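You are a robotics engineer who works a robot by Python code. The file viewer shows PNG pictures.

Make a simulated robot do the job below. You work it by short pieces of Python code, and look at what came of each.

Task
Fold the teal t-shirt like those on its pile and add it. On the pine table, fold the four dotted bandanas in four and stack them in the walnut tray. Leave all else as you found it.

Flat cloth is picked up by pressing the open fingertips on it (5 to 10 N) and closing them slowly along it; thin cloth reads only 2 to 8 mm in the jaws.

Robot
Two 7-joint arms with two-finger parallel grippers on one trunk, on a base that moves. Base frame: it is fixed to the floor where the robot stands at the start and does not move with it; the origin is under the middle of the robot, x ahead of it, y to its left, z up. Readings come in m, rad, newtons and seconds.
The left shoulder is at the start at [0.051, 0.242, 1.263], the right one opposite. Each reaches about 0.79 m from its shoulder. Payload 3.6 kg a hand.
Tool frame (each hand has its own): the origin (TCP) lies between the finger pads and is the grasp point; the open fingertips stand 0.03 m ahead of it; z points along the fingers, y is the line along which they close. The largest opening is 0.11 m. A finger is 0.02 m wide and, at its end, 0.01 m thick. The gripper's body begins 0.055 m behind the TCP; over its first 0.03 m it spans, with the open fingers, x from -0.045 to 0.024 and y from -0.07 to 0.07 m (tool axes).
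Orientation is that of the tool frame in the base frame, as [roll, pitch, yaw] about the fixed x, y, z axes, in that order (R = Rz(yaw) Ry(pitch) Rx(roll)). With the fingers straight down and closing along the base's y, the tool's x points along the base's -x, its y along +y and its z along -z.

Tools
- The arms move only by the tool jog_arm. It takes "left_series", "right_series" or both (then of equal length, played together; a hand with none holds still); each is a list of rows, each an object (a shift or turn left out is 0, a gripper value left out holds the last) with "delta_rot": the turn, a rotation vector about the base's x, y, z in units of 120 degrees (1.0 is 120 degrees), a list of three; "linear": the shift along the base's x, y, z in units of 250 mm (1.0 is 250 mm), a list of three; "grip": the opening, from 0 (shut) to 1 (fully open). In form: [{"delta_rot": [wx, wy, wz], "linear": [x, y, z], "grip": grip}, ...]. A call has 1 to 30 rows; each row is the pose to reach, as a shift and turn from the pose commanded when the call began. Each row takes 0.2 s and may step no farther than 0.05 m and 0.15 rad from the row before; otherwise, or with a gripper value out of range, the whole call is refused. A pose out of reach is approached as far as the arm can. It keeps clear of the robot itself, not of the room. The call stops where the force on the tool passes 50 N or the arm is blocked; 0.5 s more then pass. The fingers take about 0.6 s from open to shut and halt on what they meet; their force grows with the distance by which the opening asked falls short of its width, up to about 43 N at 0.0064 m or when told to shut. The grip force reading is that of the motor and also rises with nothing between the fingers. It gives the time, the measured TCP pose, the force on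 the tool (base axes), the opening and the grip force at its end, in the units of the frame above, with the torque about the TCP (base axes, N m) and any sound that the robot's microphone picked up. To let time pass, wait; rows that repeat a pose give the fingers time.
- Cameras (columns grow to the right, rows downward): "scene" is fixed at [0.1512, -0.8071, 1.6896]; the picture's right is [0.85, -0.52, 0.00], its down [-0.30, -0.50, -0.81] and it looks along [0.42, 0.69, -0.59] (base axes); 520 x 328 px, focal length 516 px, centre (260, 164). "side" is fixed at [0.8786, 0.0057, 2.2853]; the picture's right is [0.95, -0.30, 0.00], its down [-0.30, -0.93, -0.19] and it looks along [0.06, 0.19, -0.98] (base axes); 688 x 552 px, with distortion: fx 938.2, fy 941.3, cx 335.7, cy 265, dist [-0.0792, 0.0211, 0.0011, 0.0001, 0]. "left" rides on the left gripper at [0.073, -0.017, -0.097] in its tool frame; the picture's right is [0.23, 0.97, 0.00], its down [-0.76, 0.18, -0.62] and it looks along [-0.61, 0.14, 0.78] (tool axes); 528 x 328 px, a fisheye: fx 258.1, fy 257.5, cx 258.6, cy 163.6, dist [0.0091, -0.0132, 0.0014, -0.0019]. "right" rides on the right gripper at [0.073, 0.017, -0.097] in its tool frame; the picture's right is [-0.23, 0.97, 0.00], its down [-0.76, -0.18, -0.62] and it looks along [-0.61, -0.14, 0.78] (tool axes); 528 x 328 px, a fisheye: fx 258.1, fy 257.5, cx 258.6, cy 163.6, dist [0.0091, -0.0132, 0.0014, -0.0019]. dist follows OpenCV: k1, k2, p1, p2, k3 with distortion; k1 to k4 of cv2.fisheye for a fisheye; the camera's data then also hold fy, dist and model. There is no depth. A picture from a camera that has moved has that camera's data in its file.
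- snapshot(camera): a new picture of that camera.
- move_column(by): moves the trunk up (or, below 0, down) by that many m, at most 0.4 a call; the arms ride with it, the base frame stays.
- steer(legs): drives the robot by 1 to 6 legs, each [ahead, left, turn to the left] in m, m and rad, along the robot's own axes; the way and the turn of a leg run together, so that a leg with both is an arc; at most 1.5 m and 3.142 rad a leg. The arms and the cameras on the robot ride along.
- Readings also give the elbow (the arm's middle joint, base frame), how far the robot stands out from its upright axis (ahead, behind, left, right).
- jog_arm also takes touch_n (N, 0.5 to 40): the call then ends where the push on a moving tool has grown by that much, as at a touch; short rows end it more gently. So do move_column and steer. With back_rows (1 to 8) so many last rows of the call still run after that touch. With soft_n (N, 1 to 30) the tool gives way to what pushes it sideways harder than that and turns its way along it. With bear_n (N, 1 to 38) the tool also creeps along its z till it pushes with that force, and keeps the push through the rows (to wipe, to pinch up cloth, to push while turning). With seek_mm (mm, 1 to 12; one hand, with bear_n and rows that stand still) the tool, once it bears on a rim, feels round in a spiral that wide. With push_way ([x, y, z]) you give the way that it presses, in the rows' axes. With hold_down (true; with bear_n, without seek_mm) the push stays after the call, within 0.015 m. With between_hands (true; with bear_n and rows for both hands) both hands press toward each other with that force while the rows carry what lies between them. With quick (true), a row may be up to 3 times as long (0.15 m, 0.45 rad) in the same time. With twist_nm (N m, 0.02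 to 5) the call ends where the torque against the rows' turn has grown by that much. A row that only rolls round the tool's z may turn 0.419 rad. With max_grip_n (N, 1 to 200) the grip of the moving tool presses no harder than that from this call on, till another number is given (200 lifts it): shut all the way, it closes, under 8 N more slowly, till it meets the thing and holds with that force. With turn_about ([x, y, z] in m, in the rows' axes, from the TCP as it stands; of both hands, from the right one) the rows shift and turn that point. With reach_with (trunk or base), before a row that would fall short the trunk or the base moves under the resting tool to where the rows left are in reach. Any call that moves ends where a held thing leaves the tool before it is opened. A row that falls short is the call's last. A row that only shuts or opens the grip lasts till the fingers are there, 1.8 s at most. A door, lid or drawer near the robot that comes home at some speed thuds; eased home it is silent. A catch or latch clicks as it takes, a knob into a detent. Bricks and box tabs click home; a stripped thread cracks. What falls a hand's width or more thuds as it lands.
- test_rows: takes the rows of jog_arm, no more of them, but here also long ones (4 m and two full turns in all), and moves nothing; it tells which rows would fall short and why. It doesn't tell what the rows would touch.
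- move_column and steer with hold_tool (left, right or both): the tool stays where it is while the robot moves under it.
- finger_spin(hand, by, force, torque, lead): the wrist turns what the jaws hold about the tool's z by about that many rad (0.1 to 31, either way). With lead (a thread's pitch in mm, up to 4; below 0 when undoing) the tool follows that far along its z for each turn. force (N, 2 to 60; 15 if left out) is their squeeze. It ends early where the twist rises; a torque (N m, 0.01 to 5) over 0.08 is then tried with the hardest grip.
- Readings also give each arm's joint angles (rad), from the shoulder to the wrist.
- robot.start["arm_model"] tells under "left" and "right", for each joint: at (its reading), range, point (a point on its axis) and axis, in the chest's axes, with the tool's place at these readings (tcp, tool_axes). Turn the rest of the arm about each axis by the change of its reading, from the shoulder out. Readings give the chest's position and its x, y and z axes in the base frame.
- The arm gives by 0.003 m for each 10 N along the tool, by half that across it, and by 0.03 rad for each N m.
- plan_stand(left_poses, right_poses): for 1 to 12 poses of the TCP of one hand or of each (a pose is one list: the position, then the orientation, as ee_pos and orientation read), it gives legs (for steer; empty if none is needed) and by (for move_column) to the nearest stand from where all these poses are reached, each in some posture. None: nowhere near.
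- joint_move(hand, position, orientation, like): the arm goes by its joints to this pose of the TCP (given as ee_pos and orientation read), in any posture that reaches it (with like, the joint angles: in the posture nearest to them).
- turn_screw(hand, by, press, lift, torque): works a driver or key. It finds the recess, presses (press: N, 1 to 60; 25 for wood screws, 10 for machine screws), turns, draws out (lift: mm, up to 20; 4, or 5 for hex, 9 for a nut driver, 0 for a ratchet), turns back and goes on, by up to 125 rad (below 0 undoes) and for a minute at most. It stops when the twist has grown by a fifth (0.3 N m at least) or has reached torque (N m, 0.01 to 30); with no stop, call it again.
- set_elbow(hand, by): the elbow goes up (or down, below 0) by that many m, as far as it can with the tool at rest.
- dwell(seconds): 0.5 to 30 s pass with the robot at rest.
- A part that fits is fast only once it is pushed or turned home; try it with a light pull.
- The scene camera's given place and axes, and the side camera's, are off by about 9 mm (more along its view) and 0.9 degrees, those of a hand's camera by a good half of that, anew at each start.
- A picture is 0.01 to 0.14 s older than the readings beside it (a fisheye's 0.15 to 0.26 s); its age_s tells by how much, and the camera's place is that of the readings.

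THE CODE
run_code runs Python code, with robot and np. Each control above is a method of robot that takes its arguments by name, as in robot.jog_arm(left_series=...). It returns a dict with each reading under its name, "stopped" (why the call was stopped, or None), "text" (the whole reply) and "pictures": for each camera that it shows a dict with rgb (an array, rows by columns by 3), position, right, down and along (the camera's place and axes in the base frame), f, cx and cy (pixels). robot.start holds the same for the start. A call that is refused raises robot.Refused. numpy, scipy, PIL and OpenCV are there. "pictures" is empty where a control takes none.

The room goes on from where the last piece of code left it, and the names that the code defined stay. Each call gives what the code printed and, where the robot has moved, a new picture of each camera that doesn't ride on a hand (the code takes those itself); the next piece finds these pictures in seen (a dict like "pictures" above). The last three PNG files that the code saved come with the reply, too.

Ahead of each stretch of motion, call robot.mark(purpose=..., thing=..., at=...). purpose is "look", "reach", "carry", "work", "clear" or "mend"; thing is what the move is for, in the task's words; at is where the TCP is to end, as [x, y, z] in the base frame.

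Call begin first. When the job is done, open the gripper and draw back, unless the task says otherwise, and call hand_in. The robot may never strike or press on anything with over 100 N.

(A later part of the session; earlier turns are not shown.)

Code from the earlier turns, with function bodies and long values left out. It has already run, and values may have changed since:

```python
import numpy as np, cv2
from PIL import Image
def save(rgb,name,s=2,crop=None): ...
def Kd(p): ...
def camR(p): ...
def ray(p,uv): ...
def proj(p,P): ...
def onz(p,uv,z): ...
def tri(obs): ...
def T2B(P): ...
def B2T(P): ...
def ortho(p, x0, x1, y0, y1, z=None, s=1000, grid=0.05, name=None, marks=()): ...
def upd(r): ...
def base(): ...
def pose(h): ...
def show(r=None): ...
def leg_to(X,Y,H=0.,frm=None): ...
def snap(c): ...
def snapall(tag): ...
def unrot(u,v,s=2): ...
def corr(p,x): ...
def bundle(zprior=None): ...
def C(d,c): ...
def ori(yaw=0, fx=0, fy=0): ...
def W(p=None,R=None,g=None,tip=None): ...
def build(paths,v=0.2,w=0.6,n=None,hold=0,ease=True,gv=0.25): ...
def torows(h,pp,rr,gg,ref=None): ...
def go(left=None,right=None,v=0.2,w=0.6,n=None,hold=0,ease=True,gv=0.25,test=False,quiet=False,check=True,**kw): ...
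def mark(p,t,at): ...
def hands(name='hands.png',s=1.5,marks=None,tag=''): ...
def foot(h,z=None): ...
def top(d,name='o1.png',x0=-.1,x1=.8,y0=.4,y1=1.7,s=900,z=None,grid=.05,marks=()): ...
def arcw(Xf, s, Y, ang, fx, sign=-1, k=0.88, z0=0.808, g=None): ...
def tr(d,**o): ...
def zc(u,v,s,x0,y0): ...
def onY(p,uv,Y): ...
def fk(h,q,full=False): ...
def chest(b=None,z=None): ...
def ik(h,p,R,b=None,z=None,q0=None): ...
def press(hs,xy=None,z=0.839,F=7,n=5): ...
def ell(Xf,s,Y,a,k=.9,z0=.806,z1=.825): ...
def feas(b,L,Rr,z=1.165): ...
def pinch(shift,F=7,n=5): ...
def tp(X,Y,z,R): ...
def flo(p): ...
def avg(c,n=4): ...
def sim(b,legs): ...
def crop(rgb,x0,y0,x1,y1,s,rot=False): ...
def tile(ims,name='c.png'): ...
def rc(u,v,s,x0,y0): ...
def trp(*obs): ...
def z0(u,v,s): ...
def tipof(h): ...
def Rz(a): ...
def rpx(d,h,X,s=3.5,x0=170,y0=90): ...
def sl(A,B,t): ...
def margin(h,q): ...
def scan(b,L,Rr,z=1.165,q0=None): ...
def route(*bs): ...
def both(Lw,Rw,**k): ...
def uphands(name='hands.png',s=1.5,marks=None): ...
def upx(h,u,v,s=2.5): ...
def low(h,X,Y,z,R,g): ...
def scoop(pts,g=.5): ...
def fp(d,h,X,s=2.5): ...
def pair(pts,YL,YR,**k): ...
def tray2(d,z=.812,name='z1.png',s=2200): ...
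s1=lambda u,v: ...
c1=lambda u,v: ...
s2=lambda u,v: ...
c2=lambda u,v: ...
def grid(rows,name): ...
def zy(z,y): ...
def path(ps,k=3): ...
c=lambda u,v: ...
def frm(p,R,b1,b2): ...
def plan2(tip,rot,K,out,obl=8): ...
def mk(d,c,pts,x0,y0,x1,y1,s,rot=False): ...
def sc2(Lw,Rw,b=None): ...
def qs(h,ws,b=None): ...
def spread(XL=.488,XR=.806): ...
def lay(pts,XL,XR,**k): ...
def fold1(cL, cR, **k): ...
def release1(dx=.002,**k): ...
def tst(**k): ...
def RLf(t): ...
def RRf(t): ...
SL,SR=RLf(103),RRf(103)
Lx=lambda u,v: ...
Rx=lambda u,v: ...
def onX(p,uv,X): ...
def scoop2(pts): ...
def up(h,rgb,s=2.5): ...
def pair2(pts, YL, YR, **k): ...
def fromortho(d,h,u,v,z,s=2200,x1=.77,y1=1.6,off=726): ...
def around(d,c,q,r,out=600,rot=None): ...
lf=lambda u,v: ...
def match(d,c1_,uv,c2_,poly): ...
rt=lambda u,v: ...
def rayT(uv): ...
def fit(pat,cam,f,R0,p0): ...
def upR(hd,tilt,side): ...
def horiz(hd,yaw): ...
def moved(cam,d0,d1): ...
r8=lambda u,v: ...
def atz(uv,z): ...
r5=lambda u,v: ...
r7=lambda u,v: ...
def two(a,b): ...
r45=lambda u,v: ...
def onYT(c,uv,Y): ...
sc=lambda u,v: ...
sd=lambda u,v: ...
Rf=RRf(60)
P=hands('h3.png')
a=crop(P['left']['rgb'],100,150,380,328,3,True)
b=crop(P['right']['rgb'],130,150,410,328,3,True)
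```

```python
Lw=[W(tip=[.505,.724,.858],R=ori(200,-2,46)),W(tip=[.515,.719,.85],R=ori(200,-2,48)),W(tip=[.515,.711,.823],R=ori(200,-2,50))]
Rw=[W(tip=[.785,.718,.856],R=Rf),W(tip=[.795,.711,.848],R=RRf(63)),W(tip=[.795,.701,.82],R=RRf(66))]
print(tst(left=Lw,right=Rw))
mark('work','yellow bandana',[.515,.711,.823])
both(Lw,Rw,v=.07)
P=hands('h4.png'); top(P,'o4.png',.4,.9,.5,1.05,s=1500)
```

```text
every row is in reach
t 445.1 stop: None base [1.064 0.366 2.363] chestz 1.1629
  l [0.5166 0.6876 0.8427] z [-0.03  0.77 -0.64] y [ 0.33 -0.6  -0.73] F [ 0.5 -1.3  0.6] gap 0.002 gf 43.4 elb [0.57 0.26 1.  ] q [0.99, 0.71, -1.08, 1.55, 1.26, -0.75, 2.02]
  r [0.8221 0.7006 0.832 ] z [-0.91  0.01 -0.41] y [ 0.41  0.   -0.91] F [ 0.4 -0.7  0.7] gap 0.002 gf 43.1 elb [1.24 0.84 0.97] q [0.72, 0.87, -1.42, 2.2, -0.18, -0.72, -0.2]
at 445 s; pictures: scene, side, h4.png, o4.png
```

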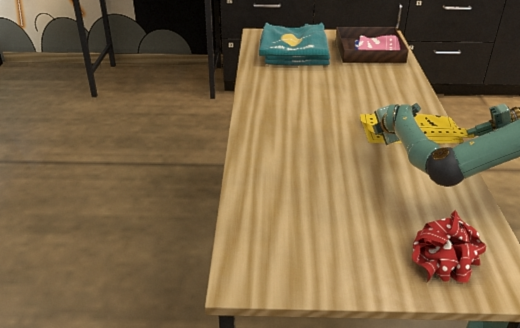

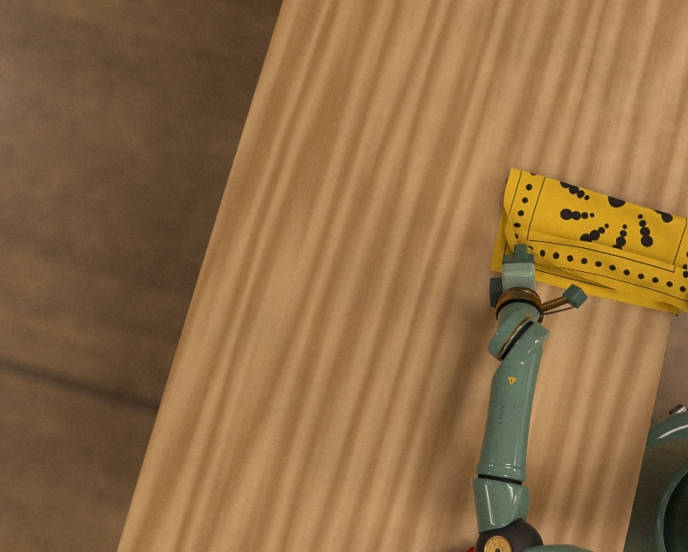

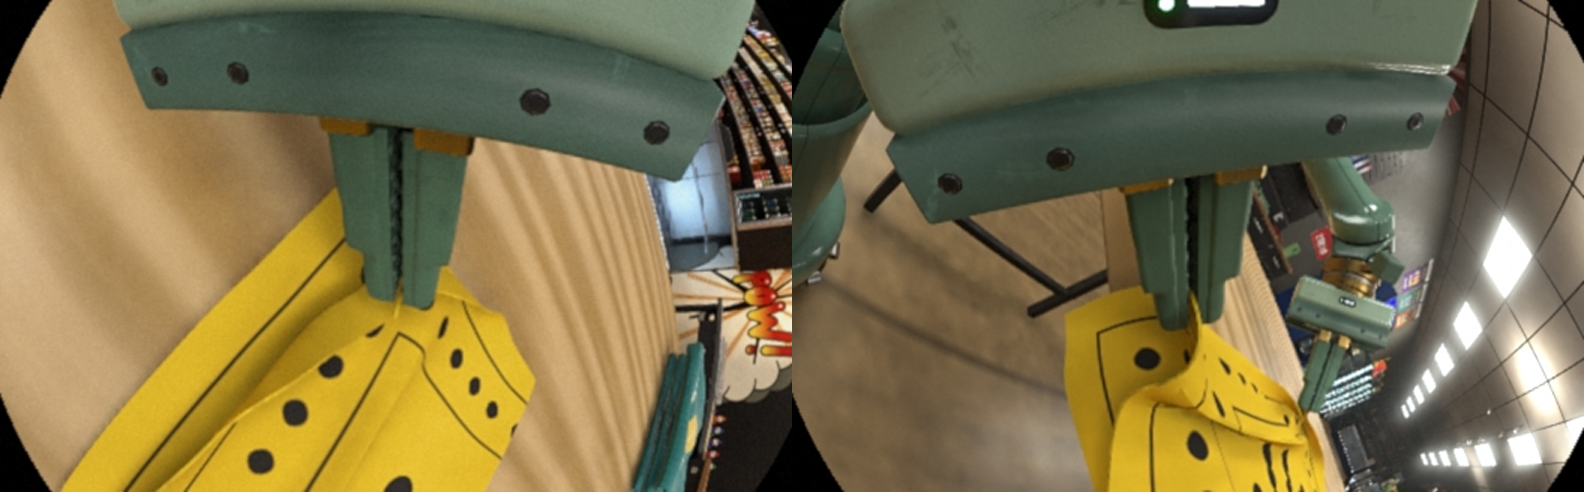

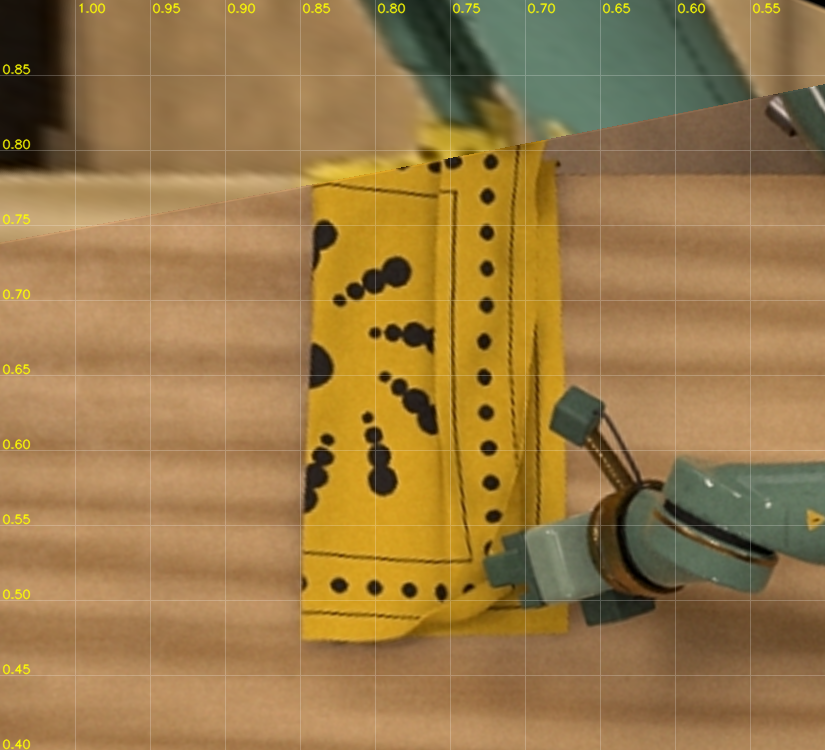

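```python
Lw=[W(tip=[.513,.704,.83],R=ori(200,-2,52)),W(tip=[.511,.697,.825],R=ori(200,-2,54))]
Rw=[W(tip=[.797,.692,.828],R=RRf(68)),W(tip=[.798,.683,.822],R=RRf(70))]
print(tst(left=Lw,right=Rw))
mark('work','yellow bandana',[.511,.697,.825])
both(Lw,Rw,v=.05)
P=hands('h5.png'); top(P,'o5.png',.4,.9,.5,1.05,s=1500)
```

```text
every row is in reach
t 446.5 stop: None base [1.064 0.366 2.363] chestz 1.1633
  l [0.5111 0.6724 0.8421] z [-0.02  0.81 -0.58] y [ 0.33 -0.54 -0.77] F [ 0.4 -1.   0.4] gap 0.002 gf 42.2 elb [0.57 0.24 1.  ] q [0.95, 0.77, -1.08, 1.58, 1.29, -0.61, 1.91]
  r [0.8263 0.6839 0.8325] z [-0.94 -0.   -0.34] y [ 0.34 -0.   -0.94] F [-0.4 -0.4  0.7] gap 0.002 gf 43.4 elb [1.26 0.82 0.96] q [0.6, 0.85, -1.37, 2.2, -0.37, -0.67, -0.14]
at 447 s; pictures: scene, side, h5.png, o5.png
```

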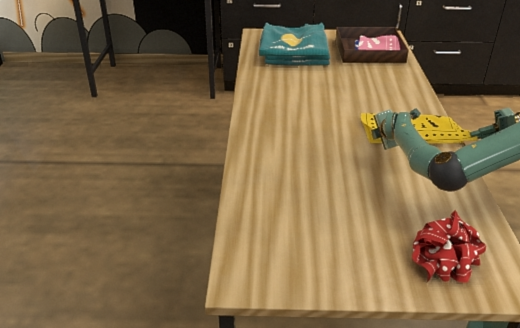

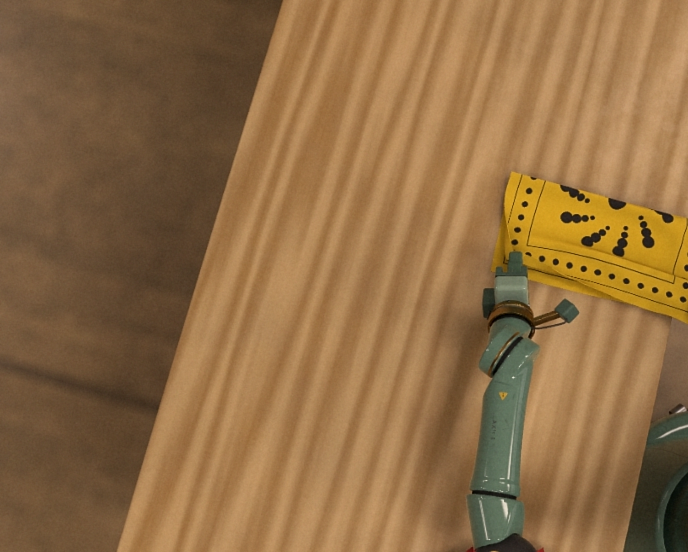

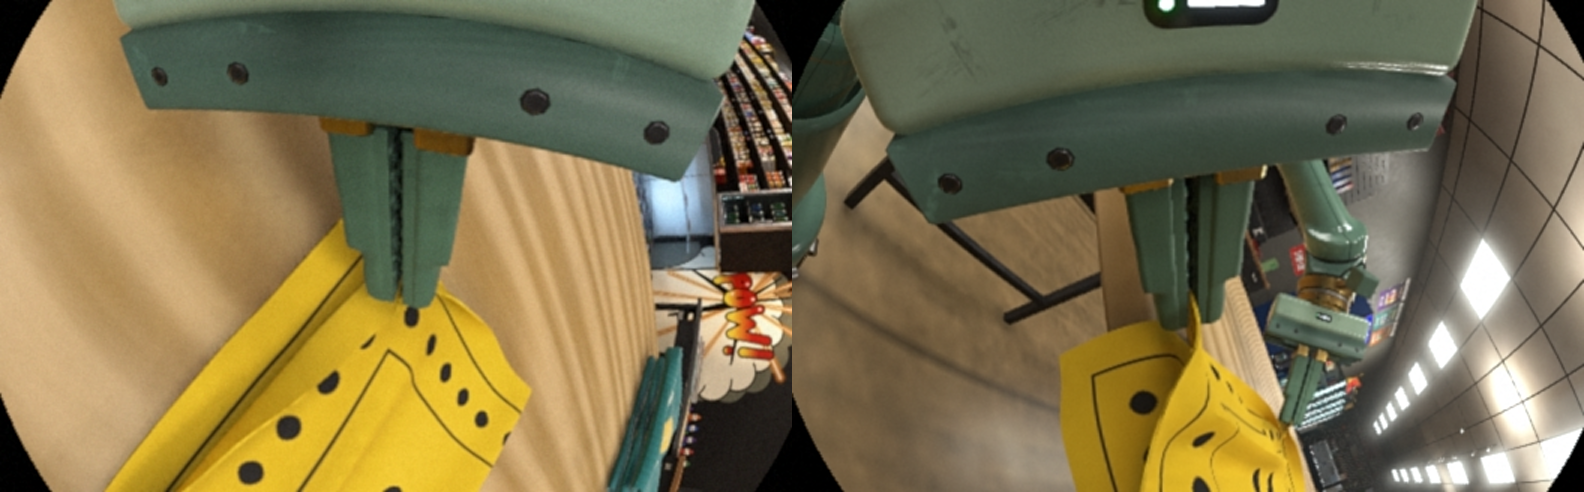

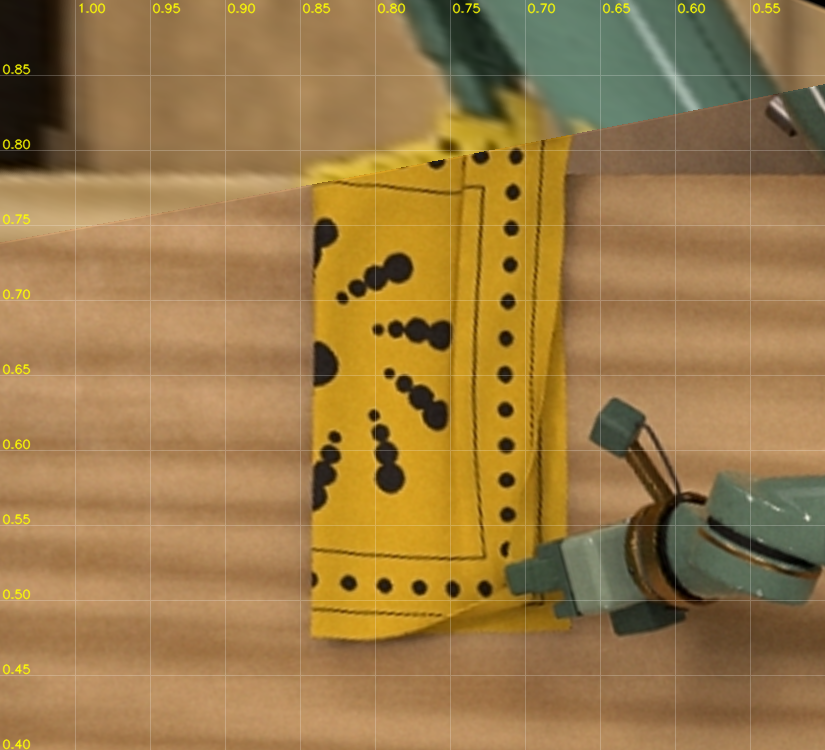

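```python
RL0=pose('left')[1]; RR0=pose('right')[1]
Lw=[W(tip=[.511,.697,.823],R=RL0,g=0),W(tip=[.509,.694,.824],R=RL0,g=.13),W(tip=[.497,.668,.838],R=RL0,g=.14),W(tip=[.495,.655,.89],R=ori(190,-4,48),g=.3),W(tip=[.52,.66,.95],R=ori(175,-10,35),g=.45)]
Rw=[W(tip=[.798,.683,.821],R=RR0,g=0),W(tip=[.801,.683,.82],R=RR0,g=.14),W(tip=[.835,.68,.824],R=RR0,g=.15),W(tip=[.862,.70,.845],R=RRf(66),g=.3),W(tip=[.875,.76,.89],R=RRf(55),g=.45)]
print(tst(left=Lw,right=Rw))
mark('clear','yellow bandana',[.52,.66,.95])
both(Lw,Rw,v=.09,gv=.08,w=.4)
P=hands('h6.png'); top(P,'o6.png',.4,.9,.5,1.05,s=1500)
```

```text
every row is in reach
t 450.5 stop: None base [1.064 0.366 2.363] chestz 1.1637
  l [0.525  0.6431 0.9738] z [-0.17  0.57 -0.8 ] y [-0.14 -0.82 -0.55] F [ 0.5 -1.   0.4] gap 0.0482 gf 0.1 elb [0.53 0.25 1.08] q [1.35, 0.84, -1.18, 1.89, 1.45, -1.39, 2.1]
  r [0.8995 0.7598 0.9068] z [-0.82  0.   -0.57] y [ 0.57  0.   -0.82] F [ 0.2 -0.3  1. ] gap 0.0495 gf 0.1 elb [1.31 0.87 1.09] q [1.02, 1.28, -1.47, 2.49, 0.44, -0.71, -0.48]
at 450 s; pictures: scene, side, h6.png, o6.png
```

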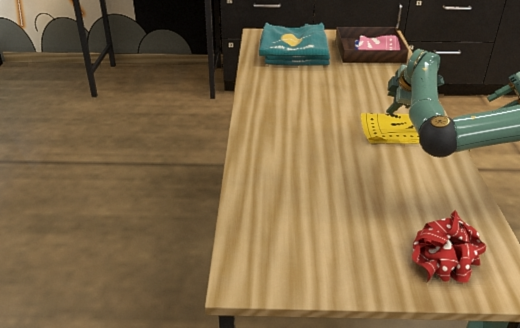

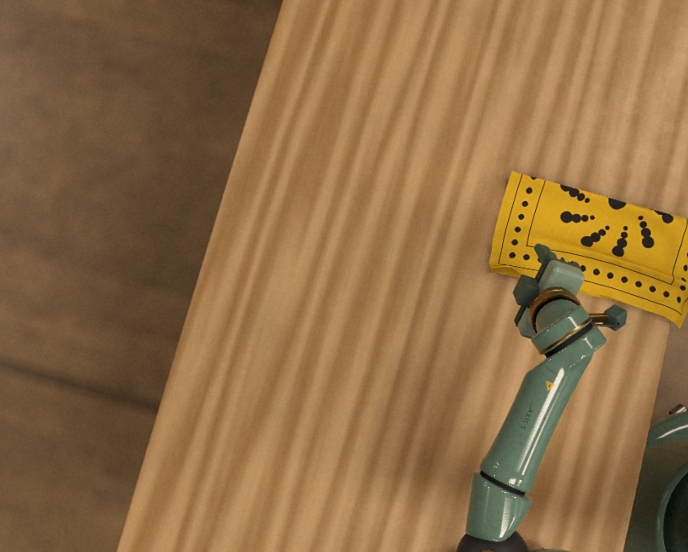

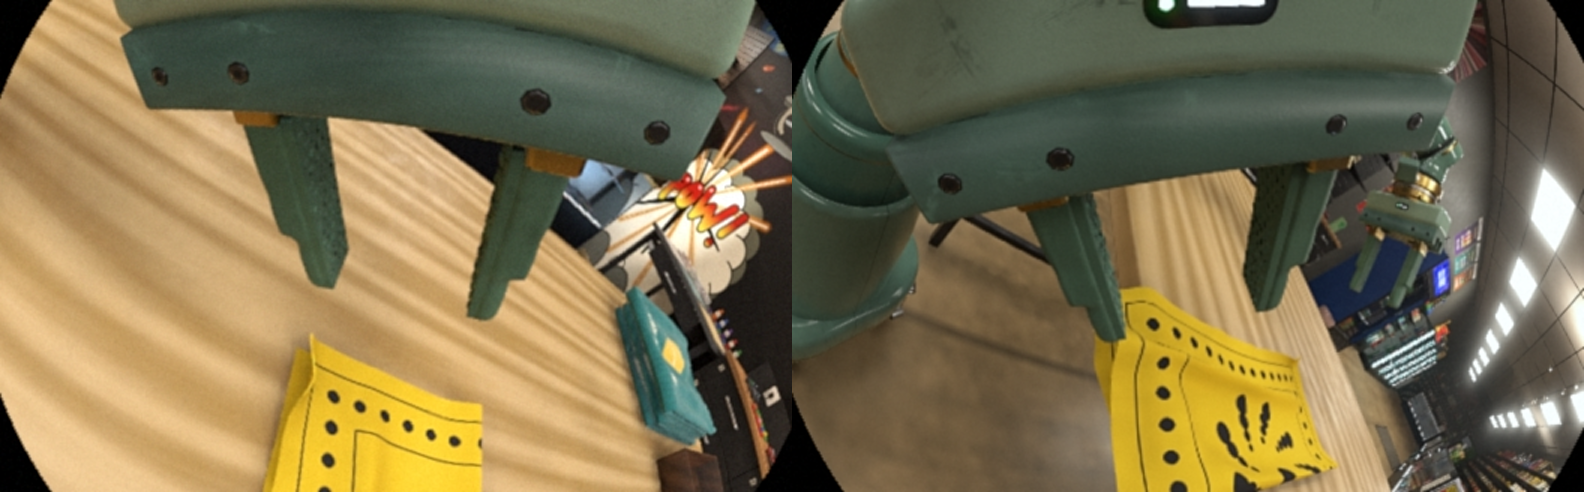

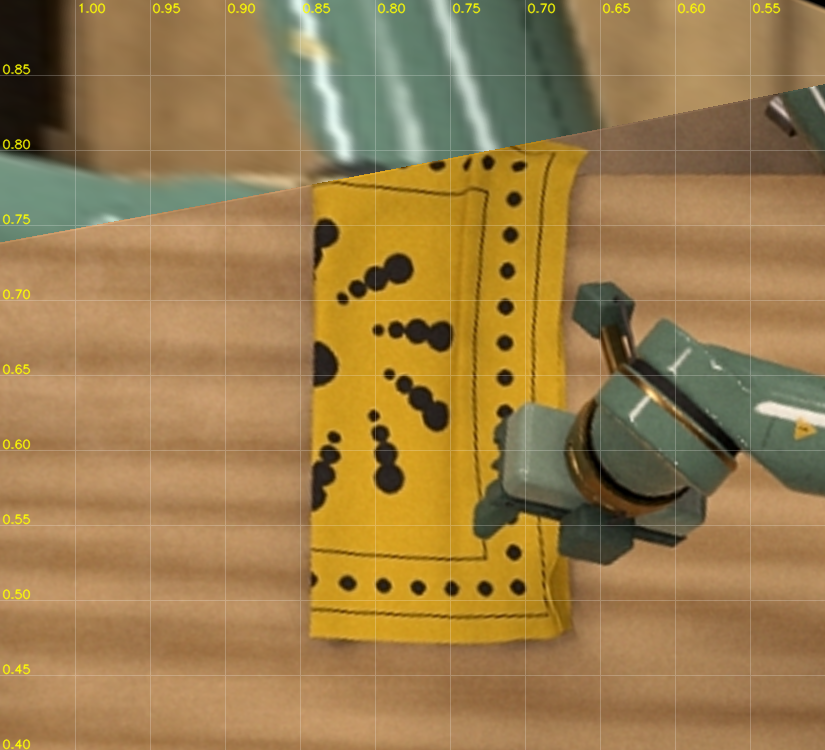

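```python
YL,YR=.688,.828
print(route((1.39,.757,180)))
mark('reach','yellow bandana',[.80,.59,.95])
upd(robot.steer(legs=route((1.39,.757,180)))); show()
print(tipof('left'),tipof('right'))
Lw=[W(tip=[.86,YL,.89],R=RLf(45),g=.6),W(tip=[.865,YL,.82],R=RLf(80),g=.75),low('left',.85,YL,.745,SL,.75)]
Rw=[W(tip=[.89,YR,.89],R=RRf(45),g=.6),W(tip=[.865,YR,.82],R=RRf(80),g=.75),low('right',.85,YR,.745,SR,.75)]
print(tst(left=Lw,right=Rw))
qs('left',Lw); qs('right',Rw)
```

```text
leg dist 0.46 edge dist 0.29
[[-0.15736966063100988, -0.49829506134514223, 0.7784879820656387]]
leg dist 0.46 edge dist 0.29
t 454.5 stop: None base [1.395 0.754 3.138] chestz 1.1638
  l [0.8164 0.5755 0.974 ] z [-0.52  0.29 -0.8 ] y [ 0.48 -0.68 -0.55] F [ 1.1 -0.5  0.4] gap 0.0482 gf 0.1 elb [1.1  0.3  1.08] q [1.35, 0.84, -1.18, 1.89, 1.45, -1.39, 2.1]
  r [1.0011 0.9204 0.9062] z [-0.59 -0.57 -0.57] y [ 0.41  0.4  -0.82] F [ 0.6 -0.1  0.7] gap 0.0495 gf 0.1 elb [1.22 1.29 1.09] q [1.02, 1.28, -1.47, 2.49, 0.44, -0.7, -0.48]
[0.80082584 0.5842601  0.94986891] [0.98355209 0.90328912 0.88895997]
every row is in reach
left [ 1.55  0.45 -1.76  2.03  1.07 -1.8   0.71] 0.0 0.49
left [ 1.23  0.33 -2.06  1.78  0.23 -2.03  1.16] 0.0 0.5
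left [ 1.01  0.16 -2.14  1.25 -0.09 -2.15  1.48] 0.0 0.42
right [ 1.02  0.44 -1.25  2.13  0.95 -2.14  0.48] 0.0 0.38
right [ 0.97  0.43 -1.74  1.79 -0.09 -1.81  0.82] 0.0 0.72
right [ 0.85  0.25 -1.84  1.26 -0.5  -1.9   1.24] 0.0 0.65
at 454 s; pictures: scene, side
```

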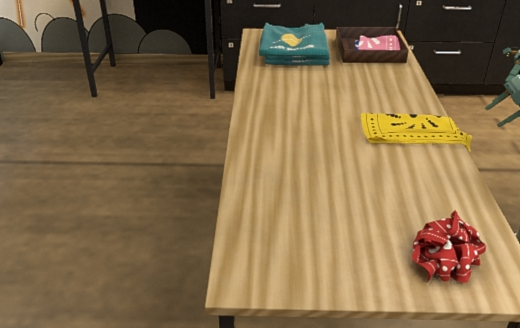

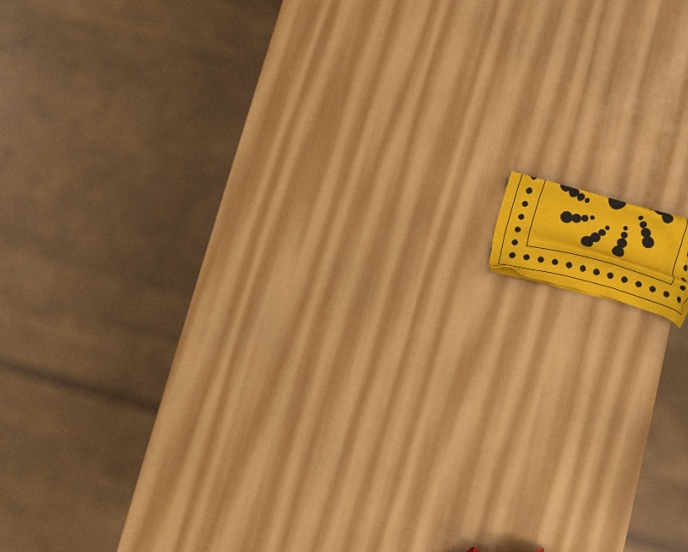

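```python
mark('reach','yellow bandana',[.85,YL,.78])
both(Lw,Rw,v=.2,w=.7)
P=uphands('u1.png',s=2.5)
```

```text
t 460.0 stop: None base [1.395 0.754 3.138] chestz 1.164
  l [0.8892 0.6881 0.7785] z [-0.97  0.01  0.23] y [ 0.23 -0.    0.97] F [ 1.3 -0.4  0.8] gap 0.0812 gf 0.0 elb [1.09 0.48 0.94] q [1.0, 0.18, -2.12, 1.27, -0.13, -2.15, 1.45]
  r [0.8886 0.8274 0.778 ] z [-0.97 -0.    0.23] y [-0.23  0.   -0.97] F [ 0.2 -0.8  0.2] gap 0.0812 gf 0.0 elb [1.13 1.05 0.91] q [0.81, 0.27, -1.78, 1.28, -0.57, -1.87, 1.18]
at 460 s; pictures: scene, side, u1.png
```

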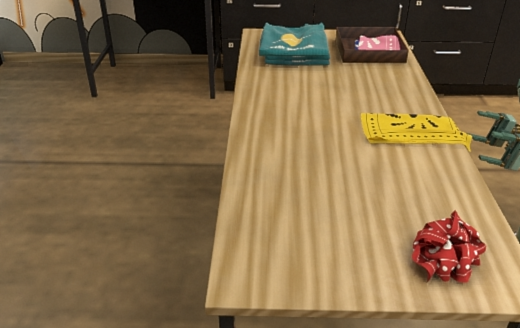

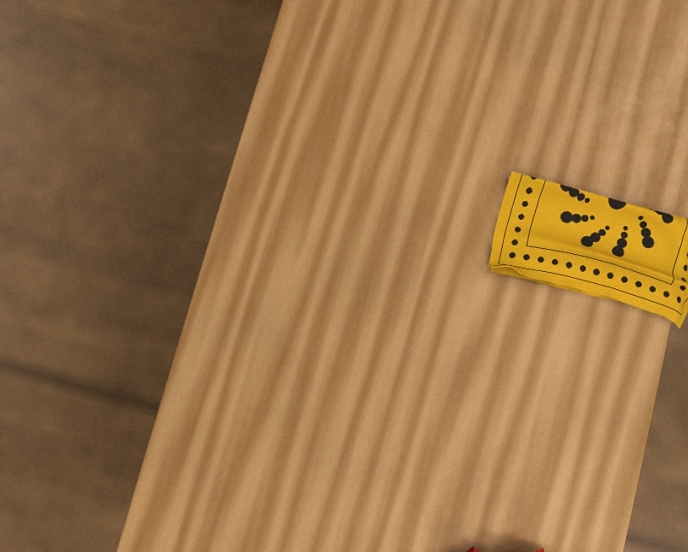

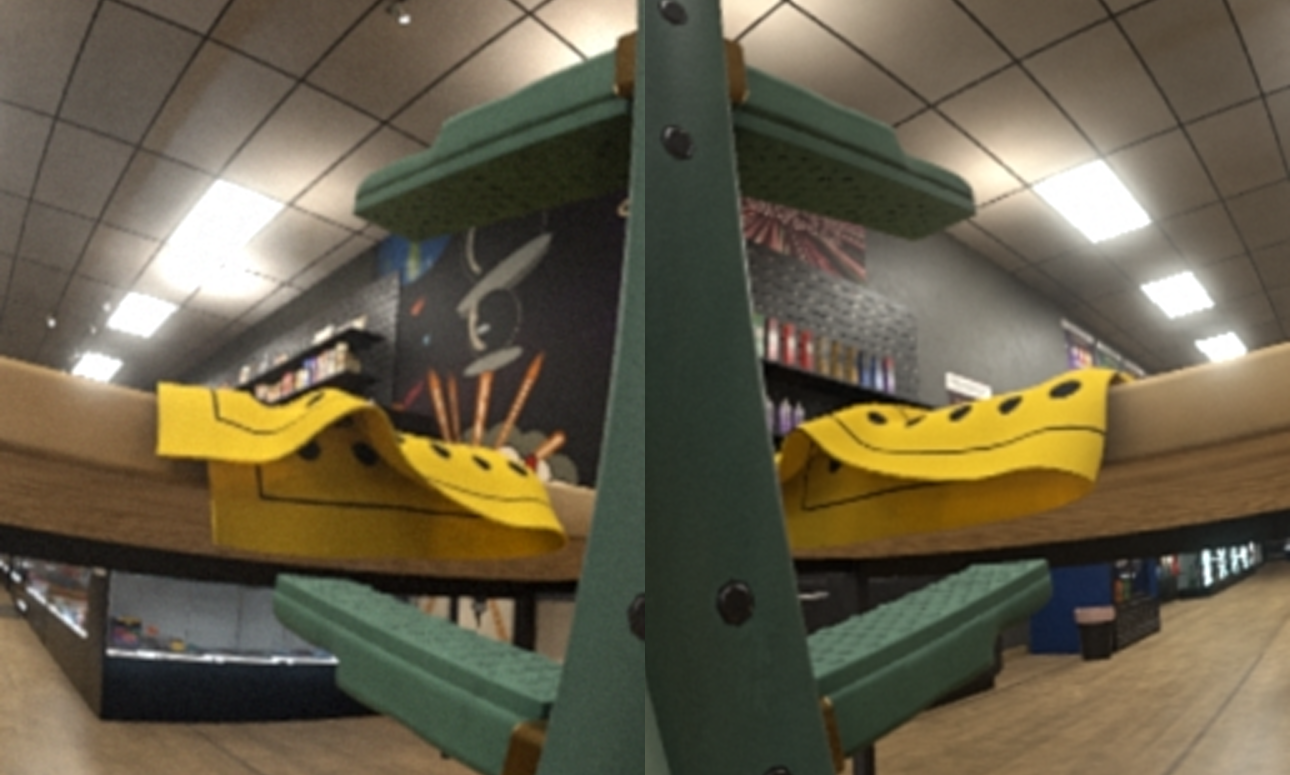

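```python
tr(P,left=upx('left',262,497),right=upx('right',806,508))
tr(P,left=upx('left',565,541),right=upx('right',1096,485))
tr(P,left=upx('left',378,407),right=upx('right',800,430))
for X in (.785,.795,.805): print(X,onX(C(P,'left'),upx('left',215,541),X),onX(C(P,'left'),upx('left',157,455),X+.02))
Image.fromarray(crop(P['scene']['rgb'],420,100,520,180,9)).save('sc2.png')
```

```text
[0.796 0.7   0.773] [array([1.4, 0.2]), array([ 1. , -0.1])]
[0.81  0.835 0.767] [array([-1.7, -0.2]), array([-2.4,  0.4])]
[0.822 0.724 0.8  ] [array([-0.5, -0.1]), array([-0.4,  0.1])]
0.785 [0.785     0.690498  0.7571905] [0.805      0.66213588 0.77643784]
0.795 [0.795      0.68625398 0.75636492] [0.815      0.65906729 0.77437624]
0.805 [0.805      0.68200996 0.75553934] [0.825      0.65599871 0.77231463]
at 460 s; pictures: sc2.png
```

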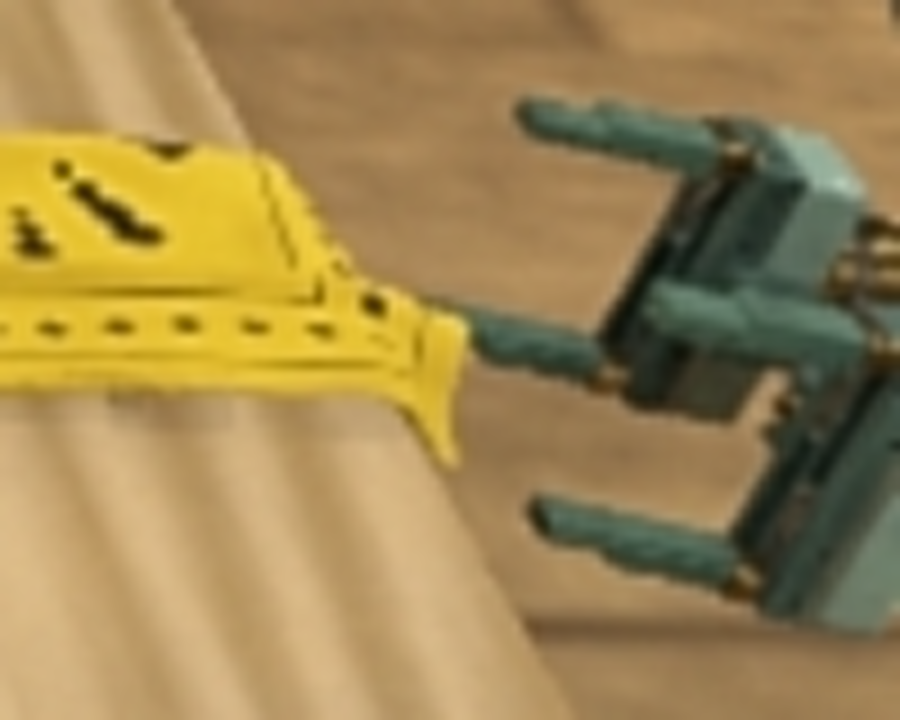

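```python
YL,YR=.693,.828
A=scoop2([(.80,.745,.78),(.777,.746,.78)]); B=scoop2([(.778,.755,.76),(.792,.765,.7),(.803,.781,.6),(.808,.799,.5)])
print(tst(left=A[0]+B[0],right=A[1]+B[1]))
mark('reach','yellow bandana',[.809,YL,.802])
both(*A,v=.08,quiet=True)
both(*B,v=.045)
P=uphands('u2.png',s=2.5)
```

```text
every row is in reach
t 463.5 stop: None base [1.395 0.754 3.138] chestz 1.1637
  l [0.8427 0.693  0.8188] z [-0.98 -0.    0.22] y [0.22 0.   0.98] F [ 1.1 -0.1  0.8] gap 0.0551 gf 0.1 elb [1.06 0.48 0.97] q [1.15, 0.18, -2.12, 1.32, -0.05, -2.07, 1.38]
  r [0.8438 0.8284 0.8185] z [-0.98 -0.    0.22] y [-0.22 -0.   -0.98] F [ 0.4 -1.2  0. ] gap 0.0548 gf 0.1 elb [1.11 1.06 0.94] q [0.94, 0.29, -1.78, 1.35, -0.5, -1.79, 1.11]
at 463 s; pictures: scene, side, u2.png
```

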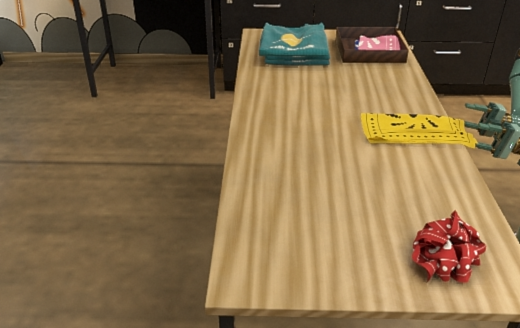

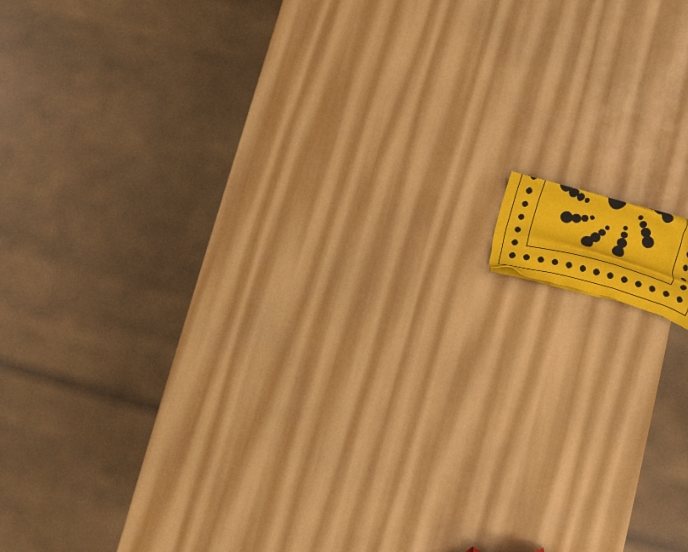

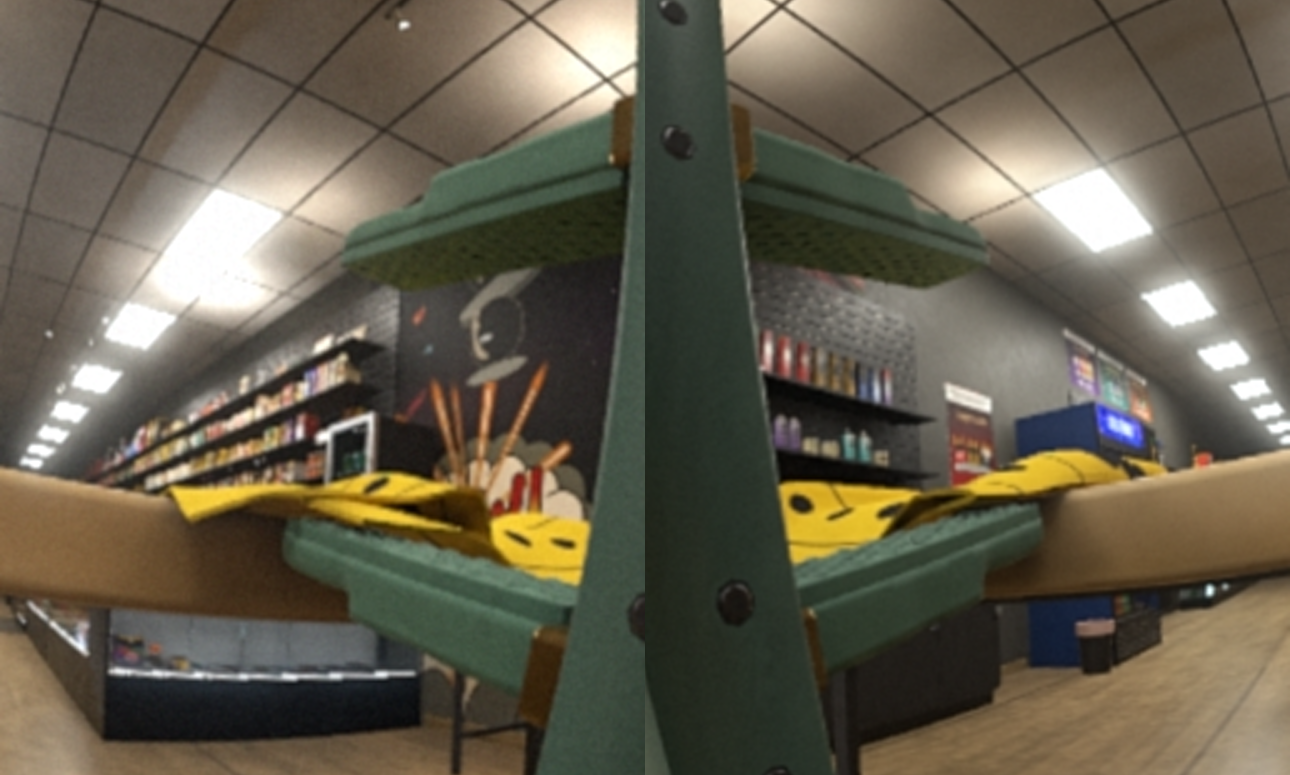

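```python
Q=uphands('u3.png',s=4)
Image.fromarray(crop(Q['scene']['rgb'],420,95,520,170,10)).save('sc3.png')
for z in(.80,):
    pass
for X in (.82,.83,.84): print(X,onX(C(P,'left'),upx('left',190,520),X).round(3),onX(C(P,'left'),upx('left',365,524),X).round(3),onX(C(P,'right'),upx('right',975,495),X).round(3))
```

```text
0.82 [0.82  0.656 0.794] [0.82  0.694 0.798] [0.82  0.828 0.8  ]
0.83 [0.83  0.652 0.793] [0.83  0.687 0.797] [0.83  0.835 0.798]
0.84 [0.84  0.648 0.792] [0.84  0.68  0.795] [0.84  0.841 0.797]
at 463 s; pictures: sc3.png
```

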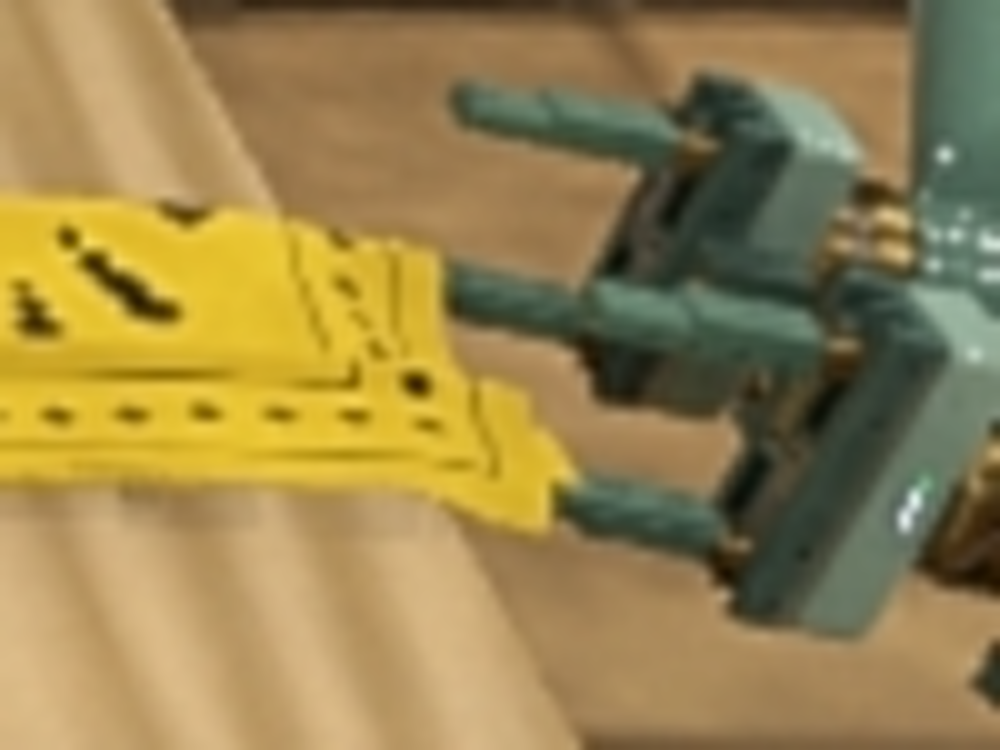

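```python
mark('reach','yellow bandana',[.807,YL,.802])
both(*scoop2([(.807,.802,0)]),v=.045,gv=.12,hold=2)
P=uphands('u4.png',s=2.5)
```

```text
t 465.1 stop: None base [1.395 0.754 3.138] chestz 1.1638
  l [0.8365 0.693  0.7947] z [-0.97 -0.01  0.23] y [ 0.23 -0.01  0.97] F [ 1.5 -0.2  1.1] gap 0.0026 gf 42.5 elb [1.07 0.5  0.96] q [1.09, 0.13, -2.13, 1.17, -0.09, -2.01, 1.44]
  r [0.836  0.8275 0.795 ] z [-0.97  0.    0.23] y [-0.23  0.   -0.97] F [ 0.3 -1.   0.6] gap 0.002 gf 42.7 elb [1.11 1.04 0.93] q [0.91, 0.23, -1.78, 1.19, -0.54, -1.76, 1.18]
at 465 s; pictures: scene, side, u4.png
```

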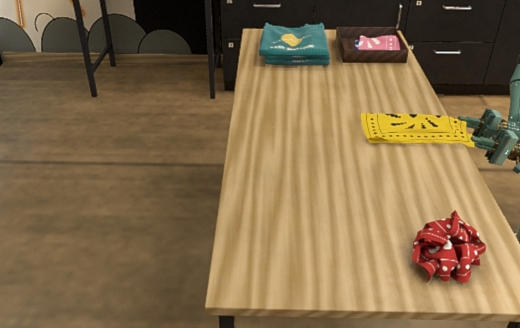

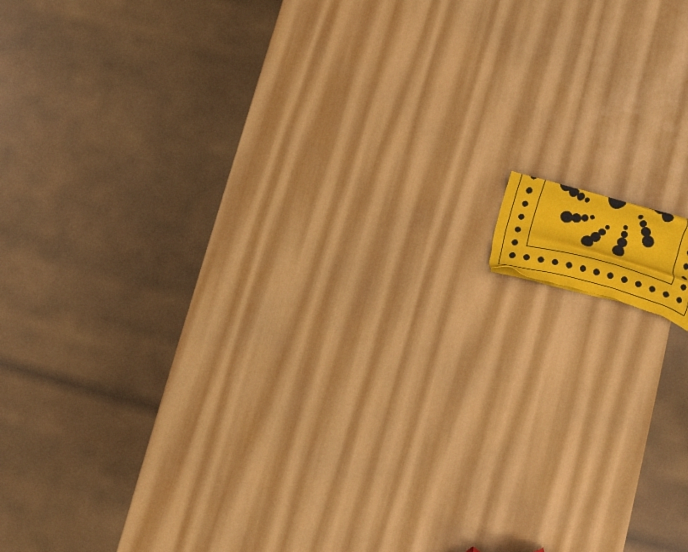

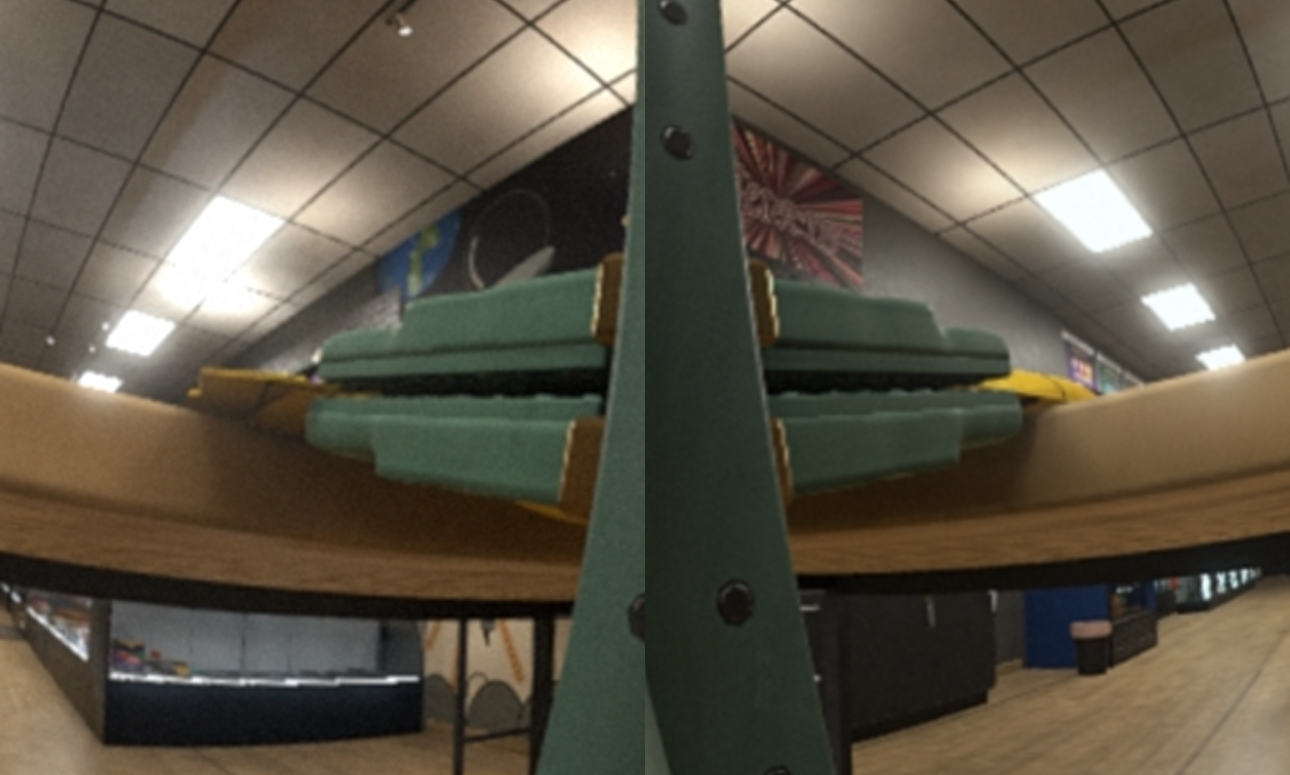

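```python
mark('carry','yellow bandana',[.74,YL,1.235])
pair([(.803,.83,98),(.77,.93,80),(.74,1.07,60),(.74,1.235,50)],YL,YR,v=.18)
P=hands('h7.png')
Image.fromarray(crop(P['scene']['rgb'],380,0,520,170,5)).save('sc4.png')
```

```text
t 468.9 stop: None base [1.395 0.754 3.138] chestz 1.1659
  l [0.7621 0.6922 1.2547] z [-0.77  0.01 -0.64] y [-0.64  0.    0.77] F [ 1.2 -0.1  0.1] gap 0.0026 gf 43.3 elb [1.04 0.44 1.3 ] q [2.22, 0.31, -1.56, 1.43, 1.72, -1.69, 0.09]
  r [0.7627 0.8284 1.2552] z [-0.77  0.   -0.64] y [ 0.64  0.   -0.77] F [ 0.6 -0.7  0.5] gap 0.0023 gf 42.9 elb [1.01 1.05 1.22] q [1.89, 0.26, -1.06, 1.45, 1.57, -2.12, 0.11]
at 470 s; pictures: scene, side, h7.png, sc4.png
```

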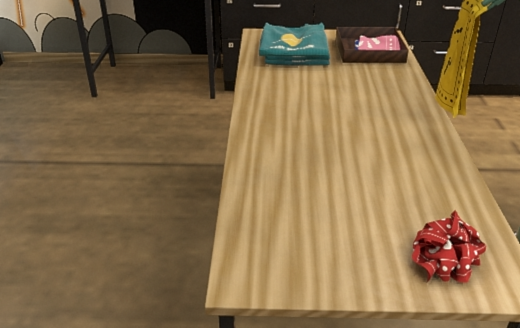

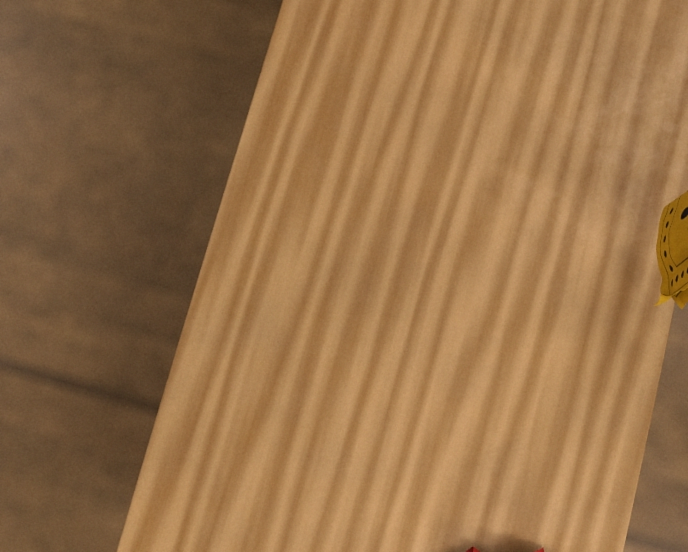

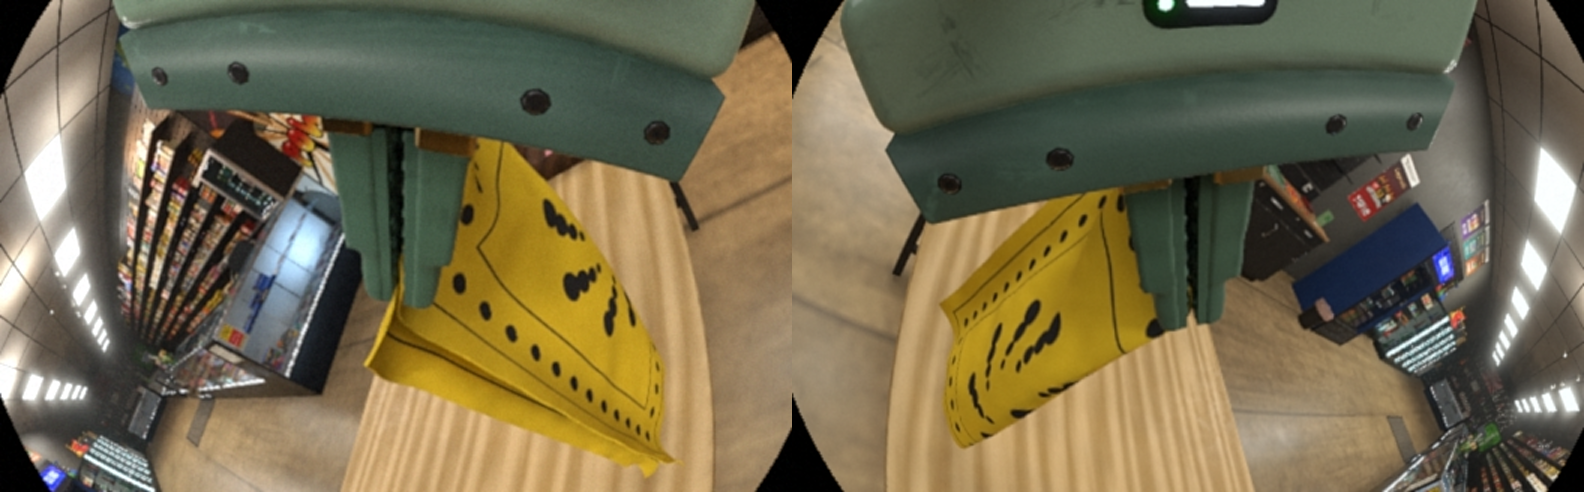

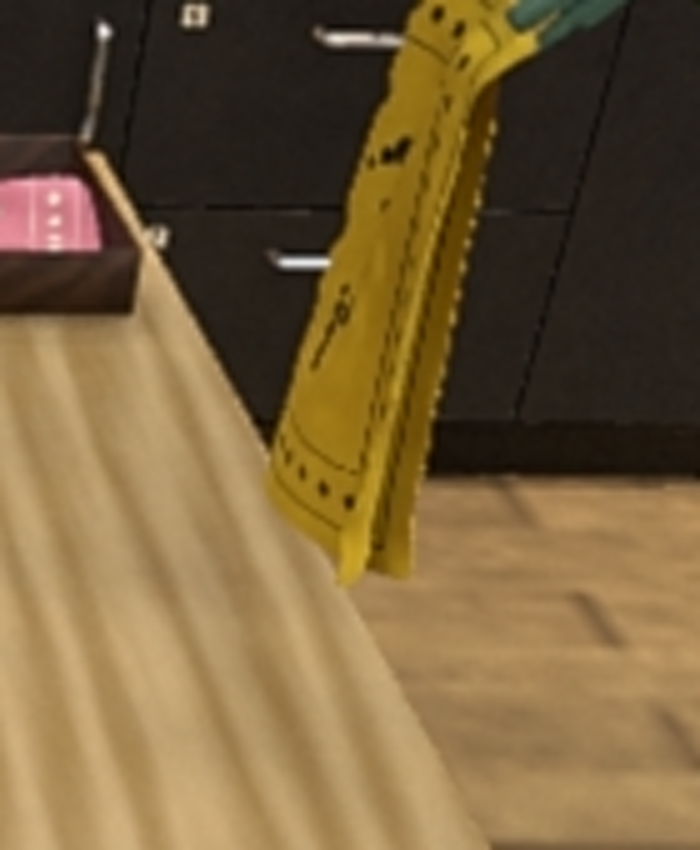

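```python
mark('carry','yellow bandana',[.58,1.36,1.235])
upd(robot.steer(legs=route((1.235,1.423,180)))); show()
print(tipof('left'),tipof('right'))
P=hands('h8.png'); tray2(P,z=.82,name='t8.png')
Image.fromarray(crop(P['scene']['rgb'],310,0,440,90,7)).save('sc5.png')
```

```text
leg dist 0.53 edge dist 0.45
t 474.5 stop: None base [1.231 1.427 3.141] chestz 1.166
  l [0.6022 1.3648 1.2551] z [-0.77 -0.   -0.64] y [-0.64 -0.    0.77] F [ 1.2 -0.2  0.1] gap 0.0026 gf 43.1 elb [0.88 1.12 1.3 ] q [2.22, 0.31, -1.56, 1.43, 1.72, -1.69, 0.09]
  r [0.601  1.4994 1.2549] z [-0.77 -0.01 -0.64] y [ 0.64  0.01 -0.77] F [ 0.8 -0.7  0.8] gap 0.0023 gf 42.4 elb [0.85 1.72 1.22] q [1.89, 0.25, -1.06, 1.45, 1.57, -2.12, 0.1]
[0.57913576 1.3647486  1.23590683] [0.57800814 1.49918754 1.23561487]
at 475 s; pictures: scene, side, h8.png, t8.png, sc5.png
```

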